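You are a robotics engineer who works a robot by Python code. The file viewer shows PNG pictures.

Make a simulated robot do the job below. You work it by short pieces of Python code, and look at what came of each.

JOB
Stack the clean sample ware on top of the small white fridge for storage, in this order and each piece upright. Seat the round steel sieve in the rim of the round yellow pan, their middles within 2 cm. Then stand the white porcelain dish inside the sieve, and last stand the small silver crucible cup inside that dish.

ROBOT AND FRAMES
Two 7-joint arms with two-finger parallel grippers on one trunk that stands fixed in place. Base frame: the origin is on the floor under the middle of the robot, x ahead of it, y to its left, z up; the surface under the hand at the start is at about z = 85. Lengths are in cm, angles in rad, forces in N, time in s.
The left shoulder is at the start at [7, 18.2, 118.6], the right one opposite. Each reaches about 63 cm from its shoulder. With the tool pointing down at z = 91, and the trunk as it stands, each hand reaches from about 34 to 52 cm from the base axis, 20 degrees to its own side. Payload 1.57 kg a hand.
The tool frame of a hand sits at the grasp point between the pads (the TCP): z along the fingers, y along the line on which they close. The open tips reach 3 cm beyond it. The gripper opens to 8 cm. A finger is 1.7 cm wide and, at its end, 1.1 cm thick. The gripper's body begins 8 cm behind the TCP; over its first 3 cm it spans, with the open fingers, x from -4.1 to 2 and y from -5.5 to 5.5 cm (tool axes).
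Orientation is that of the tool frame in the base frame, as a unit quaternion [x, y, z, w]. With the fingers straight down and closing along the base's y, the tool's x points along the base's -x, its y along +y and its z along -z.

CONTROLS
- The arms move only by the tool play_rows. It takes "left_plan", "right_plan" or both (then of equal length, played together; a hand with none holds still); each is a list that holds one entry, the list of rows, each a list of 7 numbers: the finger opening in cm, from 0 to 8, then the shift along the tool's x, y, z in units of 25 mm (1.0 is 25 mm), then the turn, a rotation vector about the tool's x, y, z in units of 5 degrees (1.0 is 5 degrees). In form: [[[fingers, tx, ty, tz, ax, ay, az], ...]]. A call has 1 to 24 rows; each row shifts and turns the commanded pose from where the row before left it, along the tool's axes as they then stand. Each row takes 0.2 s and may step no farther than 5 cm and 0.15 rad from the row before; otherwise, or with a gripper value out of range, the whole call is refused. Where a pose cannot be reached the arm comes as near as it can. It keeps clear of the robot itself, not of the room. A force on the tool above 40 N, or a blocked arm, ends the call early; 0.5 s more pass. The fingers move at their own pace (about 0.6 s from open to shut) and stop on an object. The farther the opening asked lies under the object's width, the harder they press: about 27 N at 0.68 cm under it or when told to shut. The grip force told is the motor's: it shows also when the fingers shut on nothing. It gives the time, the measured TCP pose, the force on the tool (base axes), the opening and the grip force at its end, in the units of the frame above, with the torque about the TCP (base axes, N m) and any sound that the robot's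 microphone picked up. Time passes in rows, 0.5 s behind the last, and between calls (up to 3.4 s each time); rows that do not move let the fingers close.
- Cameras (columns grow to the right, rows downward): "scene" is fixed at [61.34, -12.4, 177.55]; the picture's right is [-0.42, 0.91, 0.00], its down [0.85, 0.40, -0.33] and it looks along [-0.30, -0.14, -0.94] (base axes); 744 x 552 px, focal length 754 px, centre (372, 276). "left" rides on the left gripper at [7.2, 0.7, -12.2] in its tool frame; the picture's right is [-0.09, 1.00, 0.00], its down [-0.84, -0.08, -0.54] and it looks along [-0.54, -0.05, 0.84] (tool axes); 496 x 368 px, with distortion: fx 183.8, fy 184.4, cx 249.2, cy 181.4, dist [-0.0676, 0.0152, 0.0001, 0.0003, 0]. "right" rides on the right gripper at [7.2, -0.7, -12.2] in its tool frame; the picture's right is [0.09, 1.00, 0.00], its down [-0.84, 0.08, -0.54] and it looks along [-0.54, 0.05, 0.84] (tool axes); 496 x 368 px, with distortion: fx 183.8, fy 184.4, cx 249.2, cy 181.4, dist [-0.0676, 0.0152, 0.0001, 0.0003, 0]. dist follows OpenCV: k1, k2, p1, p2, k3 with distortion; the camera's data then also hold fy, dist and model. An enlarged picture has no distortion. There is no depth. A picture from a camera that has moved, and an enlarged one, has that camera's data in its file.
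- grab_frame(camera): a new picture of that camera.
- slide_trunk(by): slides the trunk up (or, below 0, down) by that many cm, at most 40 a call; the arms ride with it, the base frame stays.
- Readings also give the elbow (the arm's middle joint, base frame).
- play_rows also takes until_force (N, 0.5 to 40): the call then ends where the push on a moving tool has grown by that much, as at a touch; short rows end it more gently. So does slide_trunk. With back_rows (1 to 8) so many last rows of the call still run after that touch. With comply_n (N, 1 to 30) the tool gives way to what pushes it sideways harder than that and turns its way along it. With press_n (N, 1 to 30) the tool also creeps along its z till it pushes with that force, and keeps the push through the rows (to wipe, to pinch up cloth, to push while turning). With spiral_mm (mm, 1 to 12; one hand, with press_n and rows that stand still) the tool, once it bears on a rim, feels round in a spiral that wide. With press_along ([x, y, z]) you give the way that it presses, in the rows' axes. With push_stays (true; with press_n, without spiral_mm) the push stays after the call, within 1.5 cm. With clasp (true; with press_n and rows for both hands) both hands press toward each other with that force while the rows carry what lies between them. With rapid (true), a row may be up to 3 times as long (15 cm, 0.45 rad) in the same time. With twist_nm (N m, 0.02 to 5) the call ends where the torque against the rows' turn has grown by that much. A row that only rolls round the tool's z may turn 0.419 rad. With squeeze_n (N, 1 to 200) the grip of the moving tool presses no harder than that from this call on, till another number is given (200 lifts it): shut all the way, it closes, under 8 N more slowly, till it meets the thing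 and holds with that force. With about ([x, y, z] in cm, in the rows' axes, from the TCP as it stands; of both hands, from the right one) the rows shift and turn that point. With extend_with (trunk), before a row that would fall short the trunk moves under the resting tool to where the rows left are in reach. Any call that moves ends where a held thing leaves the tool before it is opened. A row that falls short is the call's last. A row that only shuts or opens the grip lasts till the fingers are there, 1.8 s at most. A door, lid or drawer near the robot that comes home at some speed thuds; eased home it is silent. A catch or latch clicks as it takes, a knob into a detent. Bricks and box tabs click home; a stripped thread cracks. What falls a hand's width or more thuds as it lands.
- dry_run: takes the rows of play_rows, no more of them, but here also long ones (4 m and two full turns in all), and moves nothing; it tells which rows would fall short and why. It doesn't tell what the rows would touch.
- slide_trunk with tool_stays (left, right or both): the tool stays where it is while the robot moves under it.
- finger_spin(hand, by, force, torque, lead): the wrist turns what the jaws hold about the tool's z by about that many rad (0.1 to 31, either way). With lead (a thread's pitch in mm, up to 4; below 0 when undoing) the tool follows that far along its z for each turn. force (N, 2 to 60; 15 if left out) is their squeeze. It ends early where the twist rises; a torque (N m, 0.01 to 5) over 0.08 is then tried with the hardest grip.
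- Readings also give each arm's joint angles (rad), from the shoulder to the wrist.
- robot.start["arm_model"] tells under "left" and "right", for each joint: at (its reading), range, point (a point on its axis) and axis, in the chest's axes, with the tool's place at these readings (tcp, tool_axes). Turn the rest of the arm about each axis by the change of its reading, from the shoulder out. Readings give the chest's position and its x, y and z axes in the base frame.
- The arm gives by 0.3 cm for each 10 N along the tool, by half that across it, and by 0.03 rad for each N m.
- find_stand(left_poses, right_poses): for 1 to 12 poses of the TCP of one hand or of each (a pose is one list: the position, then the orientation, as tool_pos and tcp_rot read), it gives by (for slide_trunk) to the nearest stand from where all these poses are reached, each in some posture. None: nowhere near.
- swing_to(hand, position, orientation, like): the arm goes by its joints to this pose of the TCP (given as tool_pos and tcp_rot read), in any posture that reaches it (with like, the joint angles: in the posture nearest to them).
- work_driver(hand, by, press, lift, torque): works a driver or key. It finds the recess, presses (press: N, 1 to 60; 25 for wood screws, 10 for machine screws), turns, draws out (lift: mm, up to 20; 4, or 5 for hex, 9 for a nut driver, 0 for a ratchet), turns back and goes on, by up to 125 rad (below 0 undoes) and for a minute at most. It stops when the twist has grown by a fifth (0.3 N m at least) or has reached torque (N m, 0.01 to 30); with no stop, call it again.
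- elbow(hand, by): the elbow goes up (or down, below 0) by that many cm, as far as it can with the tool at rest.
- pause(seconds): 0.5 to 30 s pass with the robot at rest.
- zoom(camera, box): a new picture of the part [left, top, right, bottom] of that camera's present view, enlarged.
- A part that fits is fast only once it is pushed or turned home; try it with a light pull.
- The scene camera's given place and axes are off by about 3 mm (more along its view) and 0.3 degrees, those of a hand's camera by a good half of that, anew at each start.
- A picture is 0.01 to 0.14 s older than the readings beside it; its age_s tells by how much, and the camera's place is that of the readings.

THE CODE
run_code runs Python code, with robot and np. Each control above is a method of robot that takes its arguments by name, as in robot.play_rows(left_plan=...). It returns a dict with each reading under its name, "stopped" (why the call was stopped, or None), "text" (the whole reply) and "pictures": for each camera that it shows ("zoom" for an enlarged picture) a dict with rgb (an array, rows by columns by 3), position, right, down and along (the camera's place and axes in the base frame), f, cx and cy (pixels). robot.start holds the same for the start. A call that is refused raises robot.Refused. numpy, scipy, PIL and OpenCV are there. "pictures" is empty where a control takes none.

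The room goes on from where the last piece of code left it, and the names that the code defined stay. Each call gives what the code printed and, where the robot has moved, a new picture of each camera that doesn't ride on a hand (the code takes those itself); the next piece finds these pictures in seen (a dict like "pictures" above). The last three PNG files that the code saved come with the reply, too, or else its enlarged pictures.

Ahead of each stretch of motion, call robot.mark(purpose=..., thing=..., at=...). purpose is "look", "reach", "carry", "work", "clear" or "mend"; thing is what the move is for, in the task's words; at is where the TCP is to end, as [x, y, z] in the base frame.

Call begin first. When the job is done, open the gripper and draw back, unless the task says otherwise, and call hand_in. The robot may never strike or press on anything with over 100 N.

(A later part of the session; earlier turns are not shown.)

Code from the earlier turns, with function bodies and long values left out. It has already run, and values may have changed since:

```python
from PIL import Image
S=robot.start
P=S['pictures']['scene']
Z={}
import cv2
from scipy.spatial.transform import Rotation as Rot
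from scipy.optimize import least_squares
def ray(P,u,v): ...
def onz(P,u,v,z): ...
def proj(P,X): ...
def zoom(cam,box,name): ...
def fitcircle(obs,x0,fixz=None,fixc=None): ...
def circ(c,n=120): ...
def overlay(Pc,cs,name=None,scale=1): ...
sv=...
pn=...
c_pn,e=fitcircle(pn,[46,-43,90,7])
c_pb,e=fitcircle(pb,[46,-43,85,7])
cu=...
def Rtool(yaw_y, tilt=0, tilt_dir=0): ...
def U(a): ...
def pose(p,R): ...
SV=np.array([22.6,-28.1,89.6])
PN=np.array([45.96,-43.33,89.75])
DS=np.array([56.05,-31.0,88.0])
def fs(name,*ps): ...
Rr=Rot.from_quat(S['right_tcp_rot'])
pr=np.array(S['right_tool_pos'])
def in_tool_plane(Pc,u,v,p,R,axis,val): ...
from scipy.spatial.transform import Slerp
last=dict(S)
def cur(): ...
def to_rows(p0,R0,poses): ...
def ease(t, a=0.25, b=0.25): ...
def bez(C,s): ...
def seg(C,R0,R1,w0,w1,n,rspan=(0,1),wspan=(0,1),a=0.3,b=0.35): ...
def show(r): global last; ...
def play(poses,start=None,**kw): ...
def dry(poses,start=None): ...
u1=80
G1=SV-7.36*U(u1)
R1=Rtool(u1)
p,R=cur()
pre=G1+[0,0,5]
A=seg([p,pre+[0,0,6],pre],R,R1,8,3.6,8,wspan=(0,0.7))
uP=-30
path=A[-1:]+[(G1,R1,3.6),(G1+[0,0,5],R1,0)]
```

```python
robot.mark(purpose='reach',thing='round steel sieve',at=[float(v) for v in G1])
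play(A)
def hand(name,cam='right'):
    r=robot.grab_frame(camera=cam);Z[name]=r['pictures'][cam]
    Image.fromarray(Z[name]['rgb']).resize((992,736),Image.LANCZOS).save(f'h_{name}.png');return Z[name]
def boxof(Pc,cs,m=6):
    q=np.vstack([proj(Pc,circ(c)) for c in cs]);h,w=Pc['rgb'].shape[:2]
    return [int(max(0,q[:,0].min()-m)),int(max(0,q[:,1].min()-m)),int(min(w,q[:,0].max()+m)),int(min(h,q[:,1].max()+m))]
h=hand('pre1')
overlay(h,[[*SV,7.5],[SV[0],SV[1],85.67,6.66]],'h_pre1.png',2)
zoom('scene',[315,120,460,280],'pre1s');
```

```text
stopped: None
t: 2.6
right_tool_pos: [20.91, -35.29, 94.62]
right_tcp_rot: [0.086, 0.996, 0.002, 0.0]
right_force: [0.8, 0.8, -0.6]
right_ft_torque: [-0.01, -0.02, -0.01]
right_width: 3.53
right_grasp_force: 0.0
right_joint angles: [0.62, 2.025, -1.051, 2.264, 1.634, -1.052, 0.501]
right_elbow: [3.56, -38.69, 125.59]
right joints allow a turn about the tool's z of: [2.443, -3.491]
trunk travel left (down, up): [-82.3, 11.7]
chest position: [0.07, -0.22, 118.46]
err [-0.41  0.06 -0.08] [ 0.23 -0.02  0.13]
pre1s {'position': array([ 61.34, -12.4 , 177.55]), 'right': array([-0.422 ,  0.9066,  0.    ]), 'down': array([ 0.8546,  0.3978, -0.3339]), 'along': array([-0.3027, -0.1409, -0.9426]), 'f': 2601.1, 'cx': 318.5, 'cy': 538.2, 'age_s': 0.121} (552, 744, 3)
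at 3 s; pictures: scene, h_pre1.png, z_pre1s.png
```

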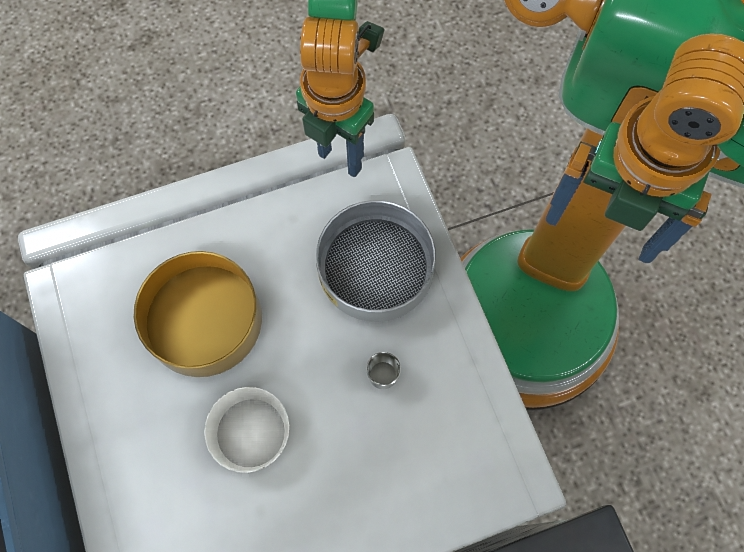

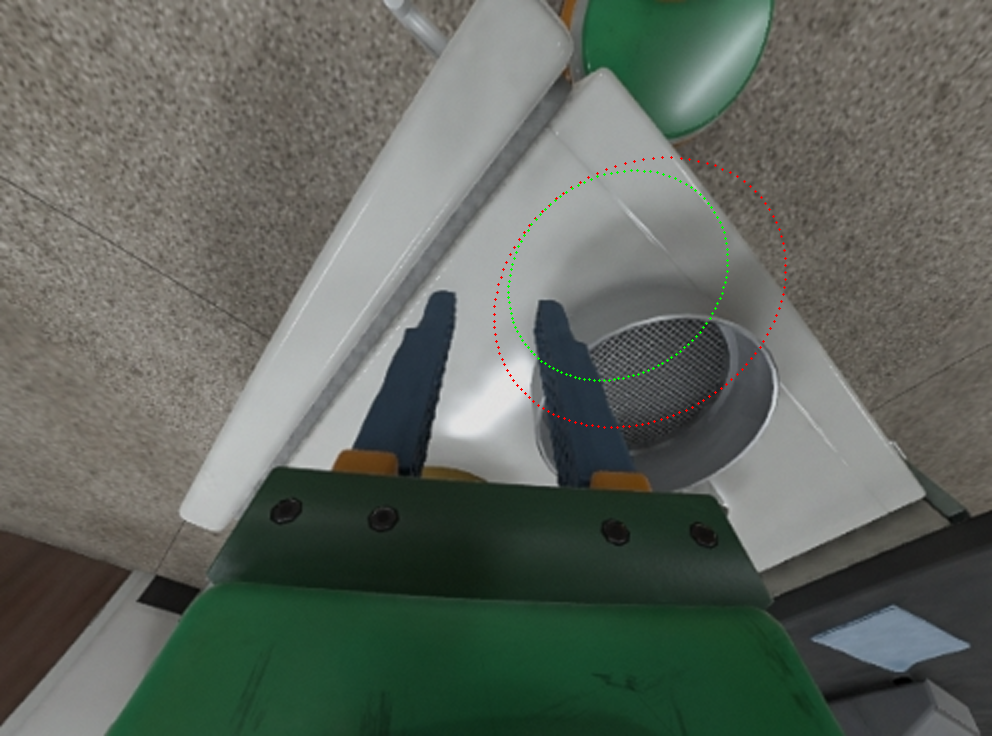

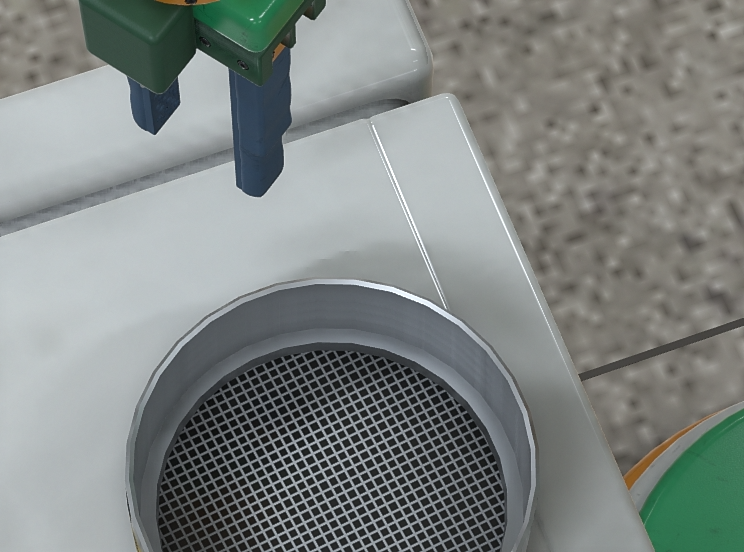

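```python
zoom('scene',[303,188,448,333],'sieve_b')
zoom('right',[255,130,400,255],'r_sieve_b')
h=hand('l_b','left')
r=robot.grab_frame(camera='scene');P1=r['pictures']['scene'];print(r['text'])
d=np.abs(P1['rgb'].astype(int)-seen['scene']['rgb'].astype(int)).mean(2);print('diff vs last',d[190:330,310:445].mean(),d.mean())
d=np.abs(P1['rgb'].astype(int)-P['rgb'].astype(int)).mean(2)
print('pan',d[245:380,130:270].mean(),'dish',d[380:480,200:295].mean(),'cup',d[348:392,362:404].mean())
```

```text
sieve_b {'position': array([ 61.34, -12.4 , 177.55]), 'right': array([-0.422 ,  0.9066,  0.    ]), 'down': array([ 0.8546,  0.3978, -0.3339]), 'along': array([-0.3027, -0.1409, -0.9426]), 'f': 2870.2, 'cx': 358.7, 'cy': 335.0, 'age_s': 0.121} (552, 744, 3)
r_sieve_b {'position': array([ 13.72, -34.72, 106.77]), 'right': array([0.0801, 0.9968, 0.004 ]), 'down': array([ 0.838 , -0.0695,  0.5412]), 'along': array([ 0.5397, -0.0401, -0.8409]), 'f': 518.8, 'cx': 16.0, 'cy': 151.2, 'age_s': 0.029} (369, 496, 3)
taken
diff vs last 0.8125749559082893 0.8082591488753831
pan 1.7296825396825397 dish 1.2799298245614035 cup 2.297979797979798
at 3 s; pictures: z_sieve_b.png, z_r_sieve_b.png, h_l_b.png
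```

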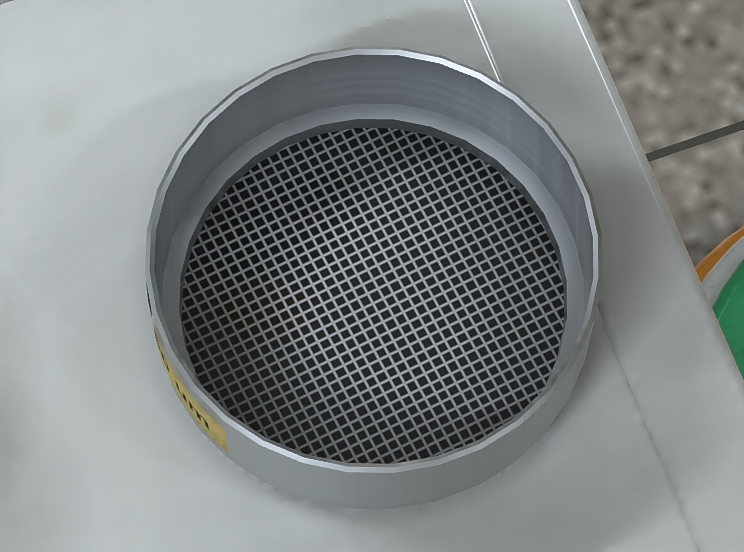

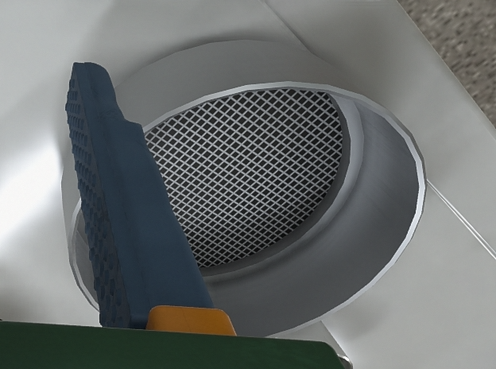

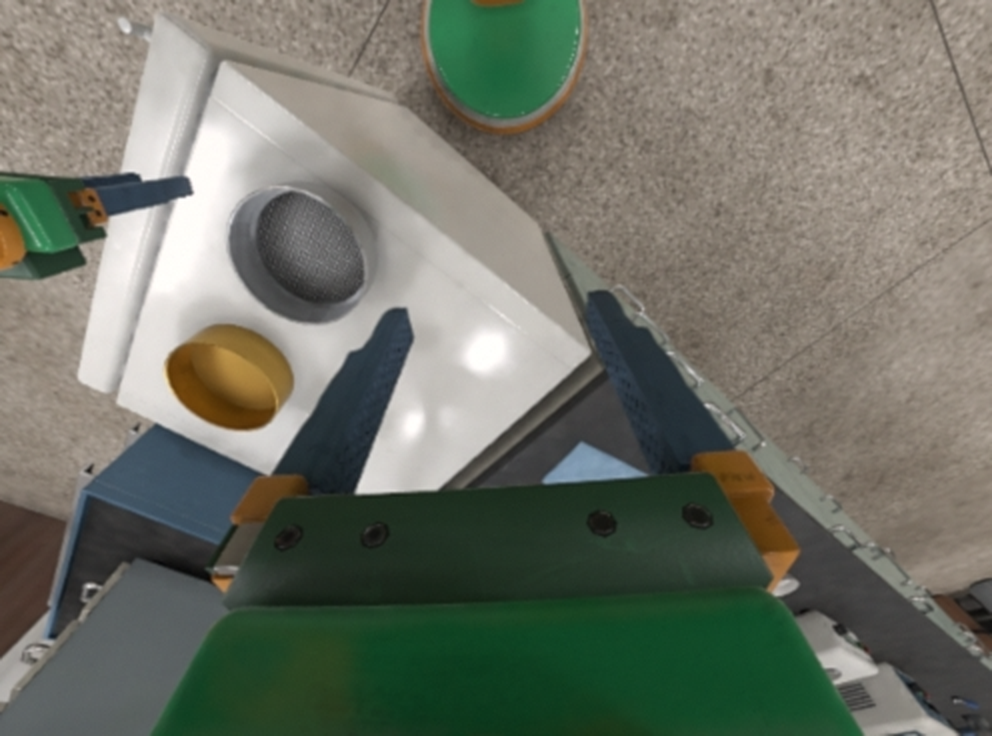

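```python
svb=[(Z['sieve_b'],[(350,47),(400,49),(450,61),(500,84),(545,120),(580,170),(599,235),(597,290),(530,410),(480,448),(435,466),(380,473),(330,469),(280,453),(230,423),(146,260),(155,200),(175,155),(210,112),(250,80),(300,57)]),
     (Z['r_sieve_b'],[(285,82),(240,85),(200,96),(160,116),(325,85),(360,94),(392,112),(415,140),(426,180),(420,220),(395,262),(355,297),(300,327),(69,245),(80,285)])]
print(fitcircle(svb,[30,-26,89.6,7.5]))
for z in [89.4,89.7,90]:
    print(fitcircle(svb[:1],[30,-26,89.6,7.5],fixz=z),fitcircle(svb[1:],[30,-26,89.6,7.5],fixz=z),fitcircle(sv[1:2],[30,-26,89.6,7.5],fixz=z))
```

```text
(array([ 30.19783519, -26.15261118,  89.53937739,   7.56524258]), np.float64(0.15180214195534864))
(array([ 30.26822006, -26.34345814,  89.4       ,   7.48689789]), np.float64(0.0325805675831177)) (array([ 30.23220871, -25.91637158,  89.4       ,   7.63237128]), np.float64(0.03398467080574679)) (array([ 22.17961793, -27.82962511,  89.4       ,   7.56526322]), np.float64(0.043699948737761514))
(array([ 30.37396519, -26.2960147 ,  89.7       ,   7.4614151 ]), np.float64(0.03246940641446486)) (array([ 29.9470754 , -26.06838603,  89.7       ,   7.5005775 ]), np.float64(0.03339623347748182)) (array([ 22.17223905, -27.90930658,  89.7       ,   7.49078424]), np.float64(0.043269348817539924))
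(array([ 30.47971033, -26.24857119,  90.        ,   7.43593233]), np.float64(0.0323582487630092)) (array([ 29.66193969, -26.22040214,  90.        ,   7.36878254]), np.float64(0.0328079114198724)) (array([ 22.16486004, -27.98898744,  90.        ,   7.41630496]), np.float64(0.04283876315931572))
at 3 s; pictures: none, as the robot has not moved
```

```python
SV=np.array([30.1,-26.15,89.7]);u1=50
G1=SV-7.36*U(u1);G1[2]=89.8;R1=Rtool(u1)
p,R=cur();pre=G1+[0,0,4.0]
A=seg([p,pre+[0,0,0.9],pre],R,R1,3.6,3.6,6)
r=dry(A+[(G1,R1,3.6)])
if 'every row' in r['text']:
    robot.mark(purpose='reach',thing='round steel sieve',at=[float(v) for v in G1])
    play(A)
    h=hand('pre2')
    overlay(h,[[*SV,7.5],[SV[0],SV[1],85.67,6.66]],'h_pre2.png',2)
    zoom('right',boxof(h,[[*SV,7.5]],20),'r_pre2');
```

```text
every row is in reach
stopped: None
t: 4.2
right_tool_pos: [25.39, -31.61, 94.01]
right_tcp_rot: [0.344, 0.939, -0.002, -0.001]
right_force: [-0.1, 0.0, 0.1]
right_ft_torque: [0.03, 0.03, 0.04]
right_width: 3.53
right_grasp_force: 0.1
right_joint angles: [0.569, 1.691, -0.812, 2.217, 1.503, -1.323, 1.281]
right_elbow: [7.91, -40.12, 119.94]
right joints allow a turn about the tool's z of: [1.745, -4.189]
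trunk travel left (down, up): [-82.3, 11.7]
chest position: [0.11, -0.21, 118.46]
err [0.02 0.18 0.21] [-0.18  0.19 -0.24]
r_pre2 {'position': array([ 19.49, -27.45, 106.29]), 'right': array([ 0.5739,  0.8189, -0.0046]), 'down': array([ 0.6891, -0.4799,  0.543 ]), 'along': array([ 0.4424, -0.3148, -0.8398]), 'f': 352.0, 'cx': 97.7, 'cy': 262.7, 'age_s': 0.032} (369, 496, 3)
at 4 s; pictures: scene, h_pre2.png, z_r_pre2.png
```

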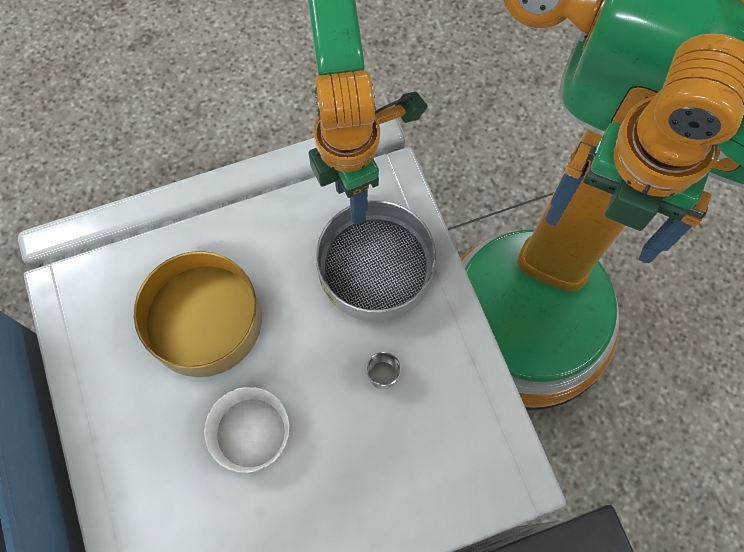

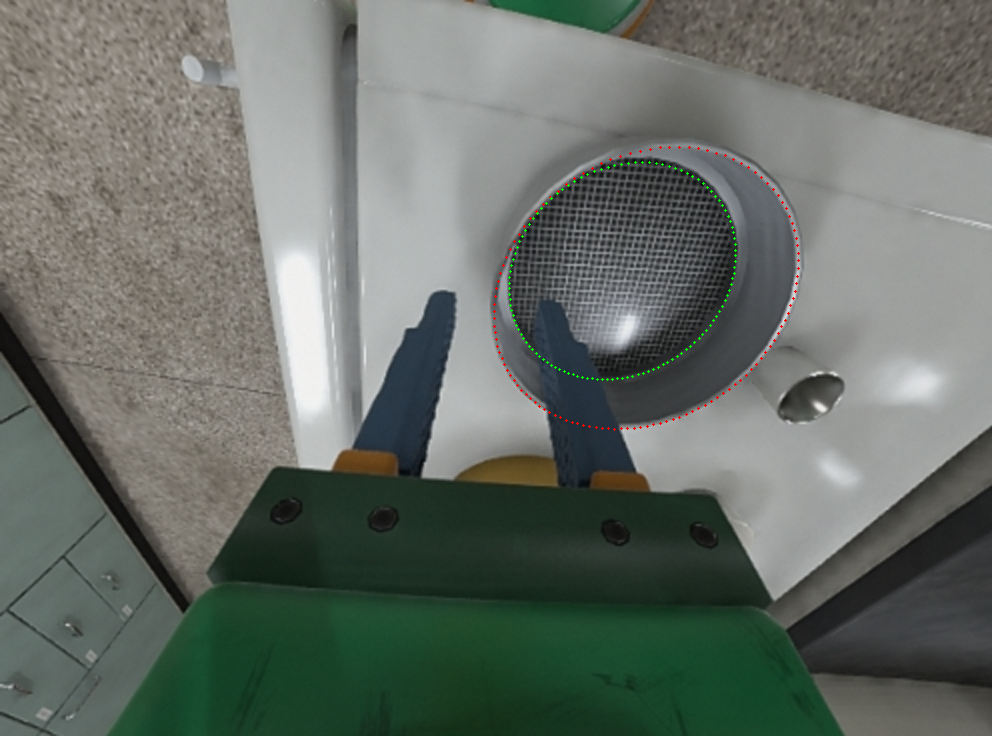

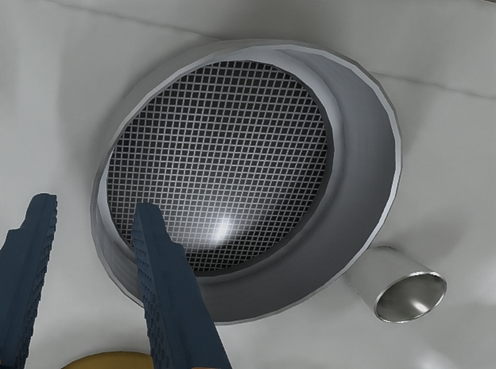

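```python
zoom('right',[365,165,435,220],'r_cup')
p,R=cur()
G1=np.array([25.45,-31.8,89.8])
A=seg([p,G1],R,R1,3.6,3.6,4)+[(G1,R1,1.8),(G1,R1,0),(G1,R1,0)]
robot.mark(purpose='reach',thing='round steel sieve',at=[float(v) for v in G1])
play(A)
h=hand('g1')
zoom('scene',[303,170,448,333],'g1s');
```

```text
r_cup {'position': array([ 19.49, -27.45, 106.29]), 'right': array([ 0.5739,  0.8189, -0.0046]), 'down': array([ 0.6891, -0.4799,  0.543 ]), 'along': array([ 0.4424, -0.3148, -0.8398]), 'f': 1161.0, 'cx': -750.1, 'cy': 110.1, 'age_s': 0.032} (369, 496, 3)
stopped: None
t: 6.5
right_tool_pos: [25.61, -31.78, 89.88]
right_tcp_rot: [0.339, 0.941, 0.0, 0.003]
right_force: [0.0, -0.1, -0.4]
right_mean force: [0.31, 0.0, 0.16]
right_ft_torque: [-0.09, -0.06, -0.02]
right_width: 0.49
right_grasp_force: 26.7
right_joint angles: [0.483, 1.618, -0.897, 2.154, 1.361, -1.203, 1.285]
right_elbow: [8.56, -39.54, 118.26]
right joints allow a turn about the tool's z of: [1.571, -4.189]
trunk travel left (down, up): [-82.3, 11.7]
chest position: [0.11, -0.21, 118.46]
err [0.16 0.02 0.08] [-0.12 -0.32  0.38]
g1s {'position': array([ 61.34, -12.4 , 177.55]), 'right': array([-0.422 ,  0.9066,  0.    ]), 'down': array([ 0.8546,  0.3978, -0.3339]), 'along': array([-0.3027, -0.1409, -0.9426]), 'f': 2553.2, 'cx': 360.1, 'cy': 359.0, 'age_s': 0.082} (552, 744, 3)
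at 7 s; pictures: scene, z_r_cup.png, h_g1.png, z_g1s.png
```

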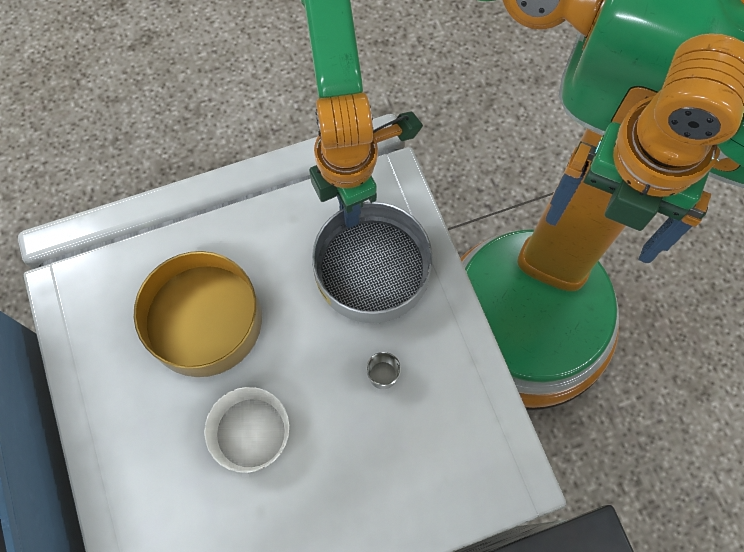

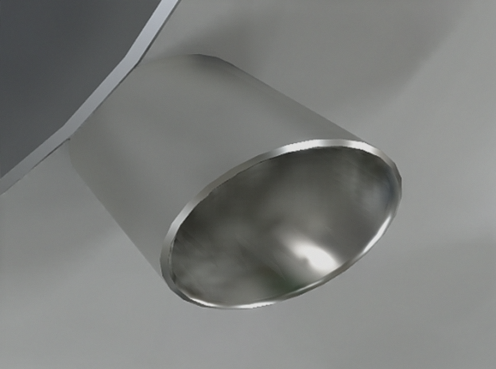

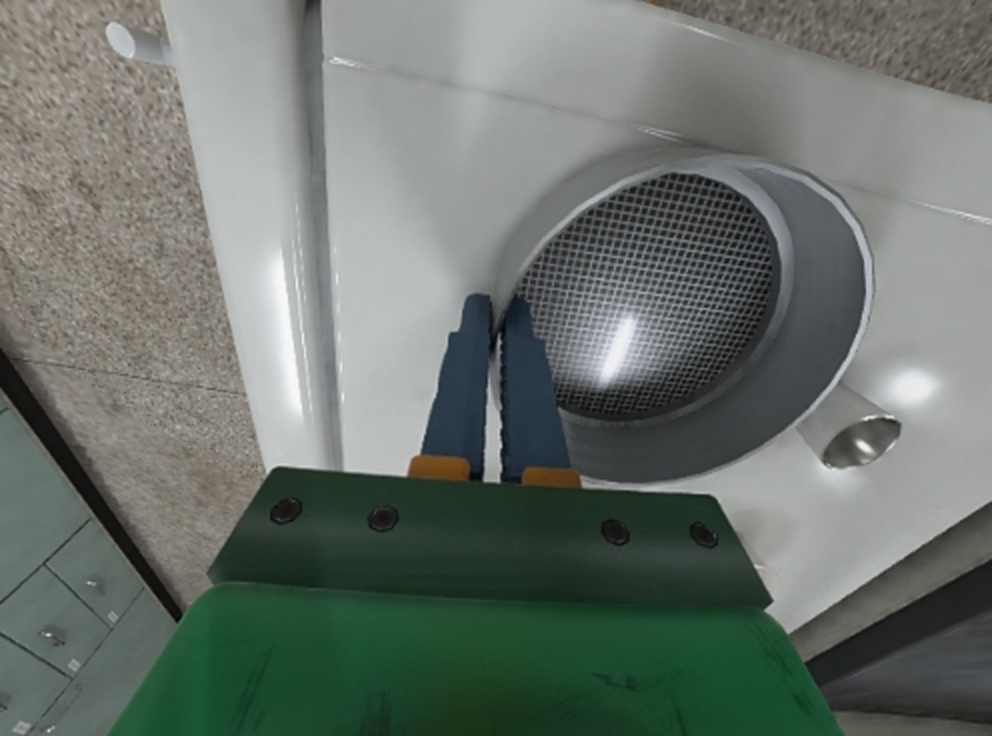

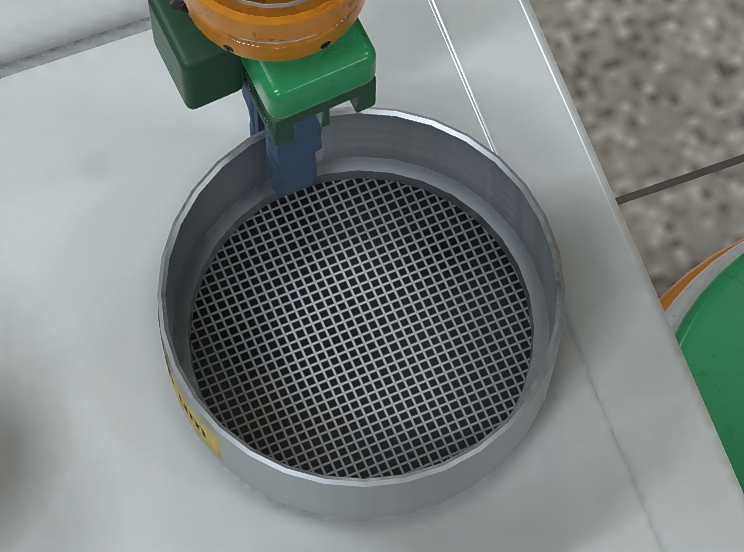

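```python
o=[(Z['g1s'],[(345,108),(390,109),(435,120),(475,140),(520,178),(550,225),(564,285),(556,355),(525,420),(480,460),(440,477),(395,485),(350,486),(300,476),(255,458),(205,416),(170,360),(158,295),(170,235),(195,188),(235,146)])]
c,e=fitcircle(o,[30,-26,89.7,7.5],fixz=89.7);print(c,e)
cp,e=fitcircle(pn[:1],[46,-43,89.7,7.5],fixz=89.7);print('pan scene only',cp,e)
p,R=cur();off=R.inv().apply(c[:3]-p);print('in tool',off)
cu2=[(Z['r_cup'],[(325,139),(360,141),(388,157),(402,185),(395,215),(370,248),(330,279),(280,300),(235,309),(195,304),(168,286),(160,260),(172,225),(200,192),(240,164),(285,145)])]
print('cup',fitcircle(cu+cu2,[43,-19,89,2]))
for z in [88.3,88.6,88.9]: print(fitcircle(cu2,[43,-19,89,2],fixz=z))
uP=-30;RP=Rtool(uP)
c0=c[:3].copy();c1=np.array([cp[0],cp[1],89.75+4.9+1.3])
# path of the sieve's rim centre: rise first, arc over, come down over the pan
B=seg([c0,c0+[0,0,11],c0+[1,-1,11.5],c1+[-1,1,3.5],c1+[0,0,3],c1],R,RP,0,0,20,rspan=(0.12,0.9))
for q,Q,w in B: print(q.round(1),'gap to pan',round(np.linalg.norm(q[:2]-cp[:2])-15,1),'bottom',round(q[2]-4.9,1))
B=[(q-Q.apply(off),Q,w) for q,Q,w in B]
dry(B+[(B[-1][0]-[0,0,2.5],RP,0)]);
```

```text
[ 30.73567019 -26.55240994  89.7          7.50191387] 0.07214456659483377
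pan scene only [ 45.97350218 -43.31395945  89.7          7.43595407] 0.03651131410460549
in tool [-0.61313001  7.2950218   0.19829586]
cup (array([ 42.78424403, -19.32860479,  88.32184415,   2.11343261]), np.float64(0.09940854100352214))
(array([ 42.77042098, -19.19727303,  88.3       ,   2.12517537]), np.float64(0.010712584404809981))
(array([ 42.38219584, -19.33489419,  88.6       ,   2.08973484]), np.float64(0.010533931482200599))
(array([ 41.99397083, -19.4725154 ,  88.9       ,   2.05429437]), np.float64(0.010355279415832802))
[ 30.7 -26.6  89.9] gap to pan 7.7 bottom 85.0
[ 30.7 -26.6  90.5] gap to pan 7.6 bottom 85.6
[ 30.8 -26.6  91.4] gap to pan 7.6 bottom 86.5
[ 30.8 -26.6  92.8] gap to pan 7.6 bottom 87.9
[ 31.  -26.8  94.5] gap to pan 7.3 bottom 89.6
[ 31.5 -27.3  96.5] gap to pan 6.6 bottom 91.6
[ 32.5 -28.5  98.1] gap to pan 5.0 bottom 93.2
[ 33.9 -30.   99. ] gap to pan 2.9 bottom 94.1
[ 35.4 -31.7  99.5] gap to pan 0.7 bottom 94.6
[ 37.  -33.4  99.7] gap to pan -1.6 bottom 94.8
[ 38.5 -35.1  99.7] gap to pan -3.9 bottom 94.8
[ 40.1 -36.8  99.6] gap to pan -6.2 bottom 94.7
[ 41.6 -38.5  99.3] gap to pan -8.5 bottom 94.4
[ 43.  -40.1  99. ] gap to pan -10.6 bottom 94.1
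[ 44.2 -41.4  98.6] gap to pan -12.4 bottom 93.7
[ 45.1 -42.4  98.1] gap to pan -13.7 bottom 93.2
[ 45.7 -43.   97.3] gap to pan -14.6 bottom 92.4
[ 45.9 -43.3  96.6] gap to pan -15.0 bottom 91.7
[ 46.  -43.3  96.1] gap to pan -15.0 bottom 91.2
[ 46.  -43.3  96. ] gap to pan -15.0 bottom 91.0
every row is in reach
at 7 s; pictures: scene
```

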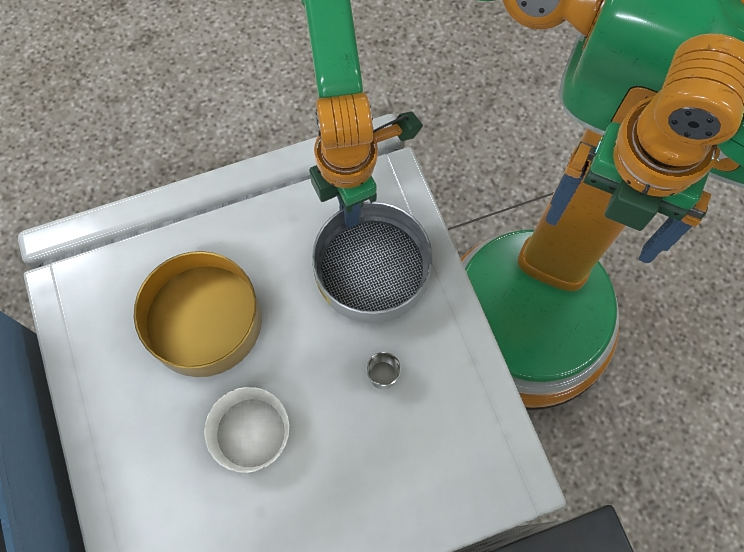

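```python
c1=np.array([cp[0],cp[1],89.75+4.9+2.1])
B=seg([c0,c0+[0,0,10],c0+[1,-1,11],c1+[-1,1,2.5],c1+[0,0,2],c1],R,RP,0,0,18,rspan=(0.12,0.92))
B=[(q-Q.apply(off),Q,w) for q,Q,w in B]
robot.mark(purpose='carry',thing='round steel sieve',at=[float(v) for v in B[-1][0]-[0,0,2.9]])
play(B)
h=hand('hov1')
zoom('scene',[100,210,280,390],'hov1s');zoom('right',[240,60,450,250],'hov1r');zoom('left',[40,140,160,230],'hov1l');
```

```text
stopped: None
t: 10.8
right_tool_pos: [40.15, -39.33, 96.83]
right_tcp_rot: [0.867, 0.498, 0.0, -0.004]
right_force: [-0.8, -1.0, -3.1]
right_ft_torque: [0.1, 0.18, 0.0]
right_width: 0.49
right_grasp_force: 27.2
right_joint angles: [1.103, 0.929, -0.66, 1.007, 1.047, -1.841, 1.977]
right_elbow: [20.62, -34.94, 113.85]
right joints allow a turn about the tool's z of: [1.047, -5.061]
trunk travel left (down, up): [-82.3, 11.7]
chest position: [0.26, -0.28, 118.51]
err [ 0.19 -0.19 -0.12] [ 0.4   0.23 -0.25]
hov1s {'position': array([ 61.34, -12.4 , 177.55]), 'right': array([-0.422 ,  0.9066,  0.    ]), 'down': array([ 0.8546,  0.3978, -0.3339]), 'along': array([-0.3027, -0.1409, -0.9426]), 'f': 2312.1, 'cx': 930.1, 'cy': 202.4, 'age_s': 0.099} (552, 744, 3)
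hov1r {'position': array([ 43.19, -32.75, 108.95]), 'right': array([ 0.9069, -0.4213, -0.0082]), 'down': array([-0.3511, -0.7662,  0.5383]), 'along': array([-0.2329, -0.4853, -0.8428]), 'f': 332.7, 'cx': 60.6, 'cy': 236.2, 'age_s': 0.04} (369, 496, 3)
hov1l {'position': array([ 20.54,  -3.53, 128.  ]), 'right': array([0.0904, 0.9959, 0.0017]), 'down': array([ 0.8391, -0.077 ,  0.5385]), 'along': array([ 0.5365, -0.0473, -0.8426]), 'f': 679.1, 'cx': 830.8, 'cy': 170.0, 'age_s': 0.036} (369, 496, 3)
at 11 s; pictures: scene, z_hov1s.png, z_hov1r.png, z_hov1l.png
```

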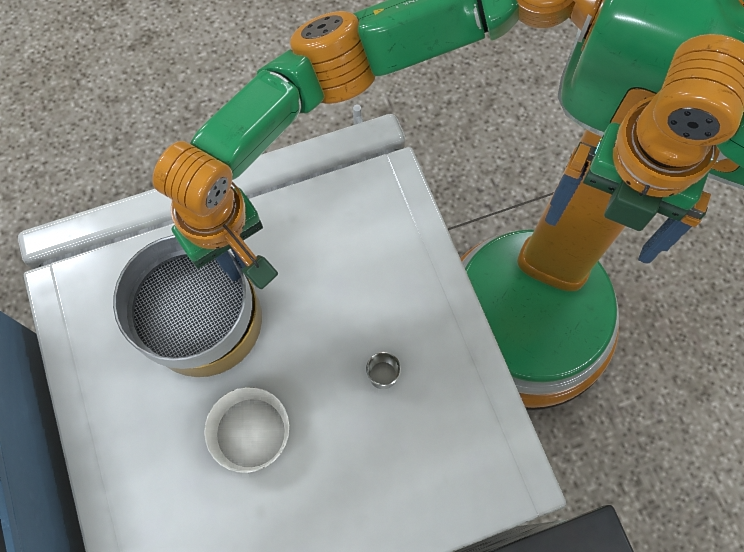

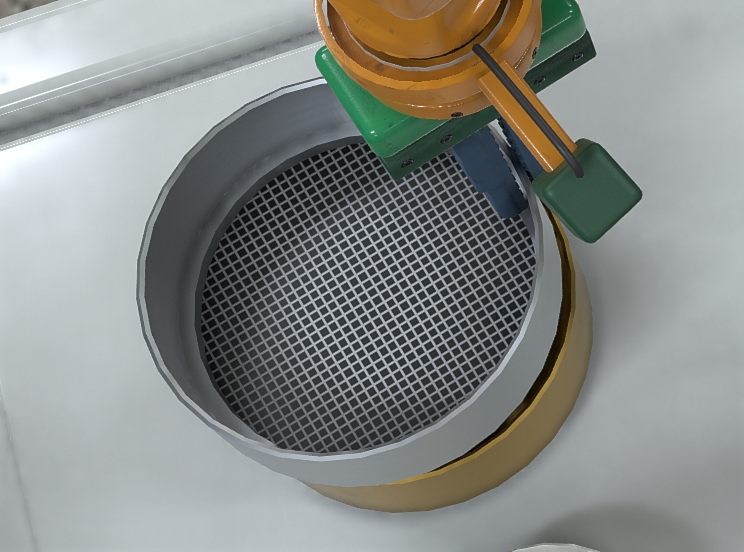

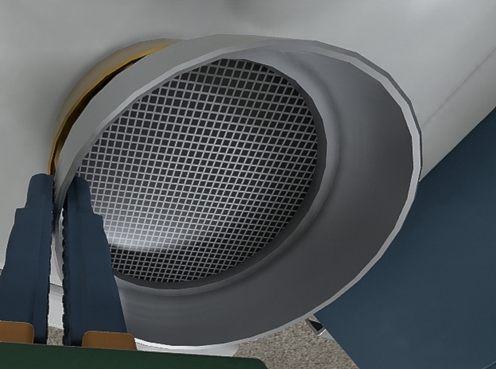

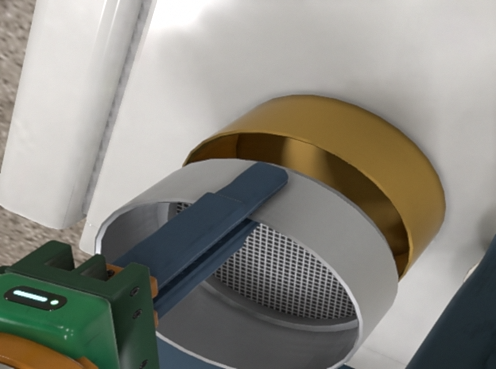

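```python
def fit3d(obs,x0,fixz=None,prior=None):
    # obs: (camera, pts, radius, depth under the rim); params: rim centre, tilt (nx, ny)
    def res(p):
        c=np.array(p[:3]);n=np.array([p[3],p[4],1.]);n/=np.linalg.norm(n);out=[]
        for Pc,pts,r,dz in obs:
            cc=c-n*dz
            for u,v in pts:
                o,d=ray(Pc,u,v);X=o+d*((cc-o)@n)/(d@n);out.append(np.linalg.norm(X-cc)-r)
        if fixz is not None: out.append(10*(p[2]-fixz))
        return np.array(out)
    s=least_squares(res,x0,loss='soft_l1',f_scale=0.1);return s.x,np.sqrt(np.mean(s.fun**2))
def circ3(x,r,dz,n=120):
    nn=np.array([x[3],x[4],1.]);nn/=np.linalg.norm(nn);a=np.cross(nn,[1,0,0]);a/=np.linalg.norm(a);b=np.cross(nn,a);t=np.linspace(0,2*np.pi,n)[:,None]
    return np.array(x[:3])-nn*dz+r*(np.cos(t)*a+np.sin(t)*b)
s_rim=[(137,290),(143,240),(160,195),(185,155),(225,118),(270,92),(310,79),(143,335),(162,378),(195,412),(230,440),(275,456),(325,461),(375,456),(425,438),(470,407),(508,365),(535,315),(545,255)]
s_led=[(195,320),(200,275),(217,232),(245,195),(285,163),(330,142),(202,362),(222,402)]
s_out=[(340,486),(390,483),(435,470),(480,445),(520,405),(548,355),(561,295),(558,245)]
r_rim=[(275,38),(320,41),(358,53),(388,73),(410,103),(421,140),(419,185),(403,228),(375,270),(335,303),(285,328),(235,342),(200,55),(160,77),(120,106)]
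r_led=[(300,80),(320,110),(327,150),(320,195),(298,232),(262,264),(220,282),(175,289),(135,284)]
l_rim=[(97,235),(108,213),(135,200),(170,198),(270,222),(315,252),(348,288),(361,325),(352,355)]
l_out=[(190,165),(225,159),(255,160),(300,170),(340,194),(375,227),(395,262)]
x0=[46,-43.3,96.5,0,0]
Os=[(Z['hov1s'],s_rim,7.46,0),(Z['hov1s'],s_led,6.62,3.95),(Z['hov1s'],s_out,7.5,4.0)]
Or=[(Z['hov1r'],r_rim,7.48,0),(Z['hov1r'],r_led,6.62,3.95)]
Ol=[(Z['hov1l'],l_rim,7.46,0),(Z['hov1l'],l_out,7.5,4.0)]
for n,O in dict(scene=Os,right=Or,left=Ol,sl=Os+Ol,all=Os+Or+Ol).items():
    x,e=fit3d(O,x0);print(n,x[:3].round(2),np.degrees(x[3:]).round(1),round(e,3),'skirt',(x[:3]-4.8*np.array([x[3],x[4],1])).round(2))
pl=[(Z['hov1l'],[(215,137),(250,131),(290,136),(330,153),(370,180),(400,215),(413,250)])]
ps=[(Z['hov1s'],[(577,300),(568,355),(548,395),(515,432),(470,460),(420,481)])]
prr=[(Z['hov1r'],[(52,165),(65,128),(90,92),(125,62),(160,46)])]
def fixr(obs,z,r):
    f=lambda p:[np.linalg.norm(onz(Pc,u,v,z)[:2]-p)-r for Pc,pts in obs for u,v in pts]
    s=least_squares(f,[46,-43]);return s.x.round(2),np.std(s.fun).round(3)
print('pan',fixr(pl,89.75,7.46),fixr(ps,89.75,7.46),fixr(prr,89.75,7.46))
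Image.fromarray(np.hstack([overlay(Z['hov1s'],[c_pn,c_pb])[100:469+83][:369],overlay(Z['hov1l'],[c_pn,c_pb]),overlay(Z['hov1r'],[c_pn,c_pb])])).save('o1.png')
a=cv2.cvtColor(Z['g1']['rgb'],cv2.COLOR_RGB2GRAY);b=cv2.cvtColor(Z['hov1']['rgb'],cv2.COLOR_RGB2GRAY)
Image.fromarray(np.dstack([a,b,b])[50:270,190:470]).resize((1120,880),Image.LANCZOS).save('o2.png')
```

```text
scene [ 46.68 -43.01  97.  ] [ 0.  -0.9] 0.045 skirt [ 46.68 -42.94  92.2 ]
right [ 46.38 -42.93  96.45] [-0.5  0.7] 0.076 skirt [ 46.42 -42.98  91.65]
left [ 45.94 -42.31  97.21] [-1.  -1.6] 0.122 skirt [ 46.03 -42.18  92.41]
sl [ 46.57 -43.26  96.28] [ 0.1 -0.4] 0.115 skirt [ 46.55 -43.23  91.48]
all [ 46.56 -43.19  96.34] [ 0.1 -0. ] 0.126 skirt [ 46.55 -43.18  91.54]
pan (array([ 45.99, -43.34]), np.float64(0.082)) (array([ 45.94, -43.19]), np.float64(0.054)) (array([ 45.9 , -43.03]), np.float64(0.049))
at 11 s; pictures: o1.png, o2.png
```

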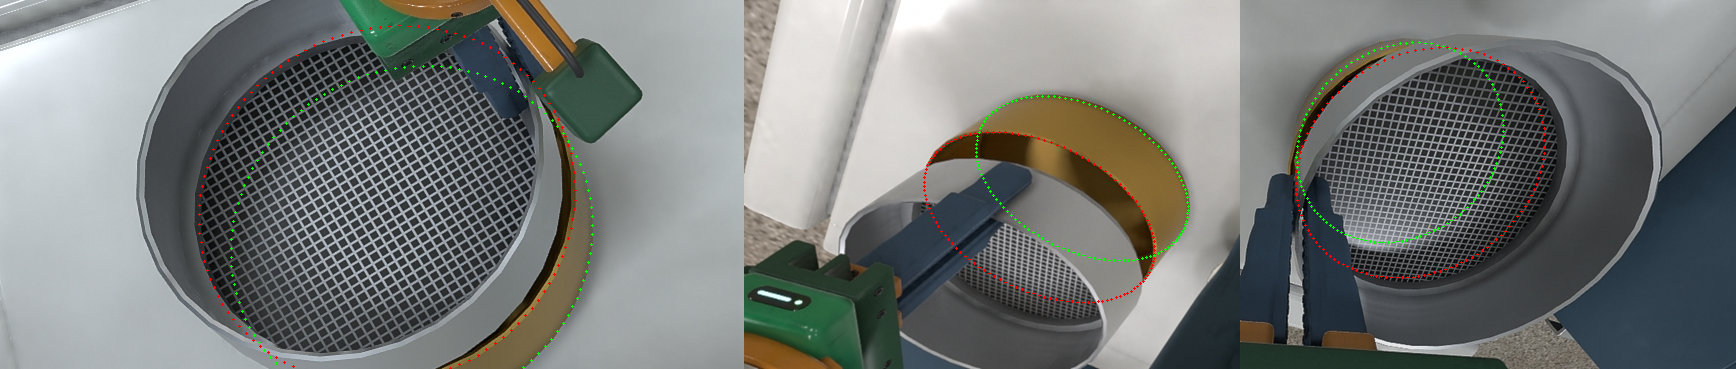

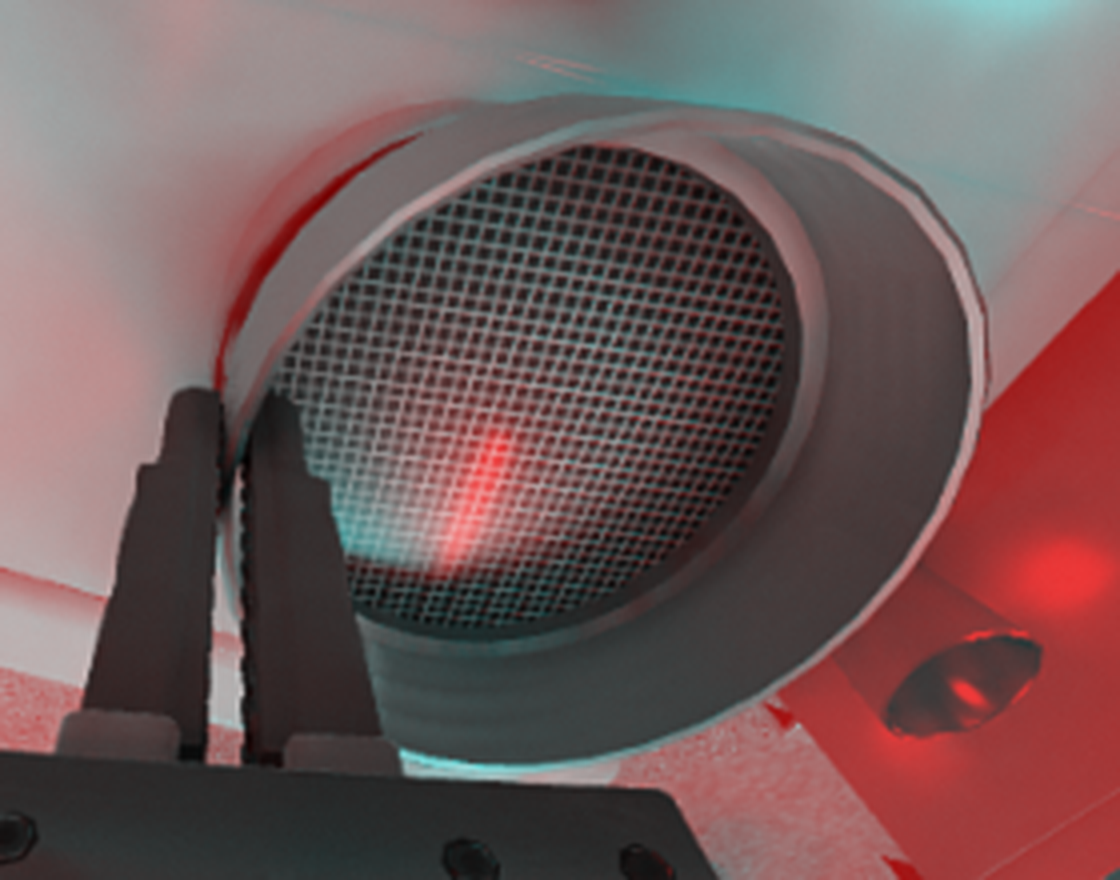

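```python
p,R=cur();tgt=p+[-0.56,-0.13,-1.5]
A=seg([p,p+[-0.5,-0.12,-0.7],tgt],R,R,0,0,3)
robot.mark(purpose='carry',thing='round steel sieve',at=[float(v) for v in tgt-[0,0,1.3]])
play(A)
zoom('scene',[100,210,280,390],'hov2s');zoom('right',[240,60,450,250],'hov2r');zoom('left',[40,140,160,230],'hov2l');
p,R=cur();zz=p[2]-0.28
cs=[[45.97,-43.3,zz,7.46],[45.97,-43.3,zz-4.0,7.5],[45.97,-43.3,89.75,7.46]]
overlay(Z['hov2s'],cs,'o1.png',2);overlay(Z['hov2l'],cs,'o2.png',2);
```

```text
stopped: None
t: 11.8
right_tool_pos: [39.51, -39.46, 95.33]
right_tcp_rot: [0.867, 0.498, 0.0, -0.004]
right_force: [-0.3, -0.3, -2.3]
right_ft_torque: [0.1, 0.15, 0.01]
right_width: 0.49
right_grasp_force: 27.8
right_joint angles: [1.03, 0.951, -0.646, 1.044, 1.065, -1.801, 1.988]
right_elbow: [19.73, -35.1, 112.87]
right joints allow a turn about the tool's z of: [1.047, -5.061]
trunk travel left (down, up): [-82.3, 11.7]
chest position: [0.26, -0.29, 118.51]
err [-0.08  0.    0.  ] [0. 0. 0.]
hov2s {'position': array([ 61.34, -12.4 , 177.55]), 'right': array([-0.422 ,  0.9066,  0.    ]), 'down': array([ 0.8546,  0.3978, -0.3339]), 'along': array([-0.3027, -0.1409, -0.9426]), 'f': 2312.1, 'cx': 930.1, 'cy': 202.4, 'age_s': 0.095} (552, 744, 3)
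hov2r {'position': array([ 42.52, -33.01, 107.47]), 'right': array([ 0.9069, -0.4212, -0.0096]), 'down': array([-0.3507, -0.7674,  0.5367]), 'along': array([-0.2335, -0.4833, -0.8437]), 'f': 332.7, 'cx': 60.6, 'cy': 236.2, 'age_s': 0.036} (369, 496, 3)
hov2l {'position': array([ 20.54,  -3.53, 128.  ]), 'right': array([0.0903, 0.9959, 0.0016]), 'down': array([ 0.8391, -0.0769,  0.5385]), 'along': array([ 0.5365, -0.0473, -0.8426]), 'f': 679.1, 'cx': 830.8, 'cy': 170.0, 'age_s': 0.032} (369, 496, 3)
at 12 s; pictures: scene, z_hov2l.png, o1.png, o2.png
```

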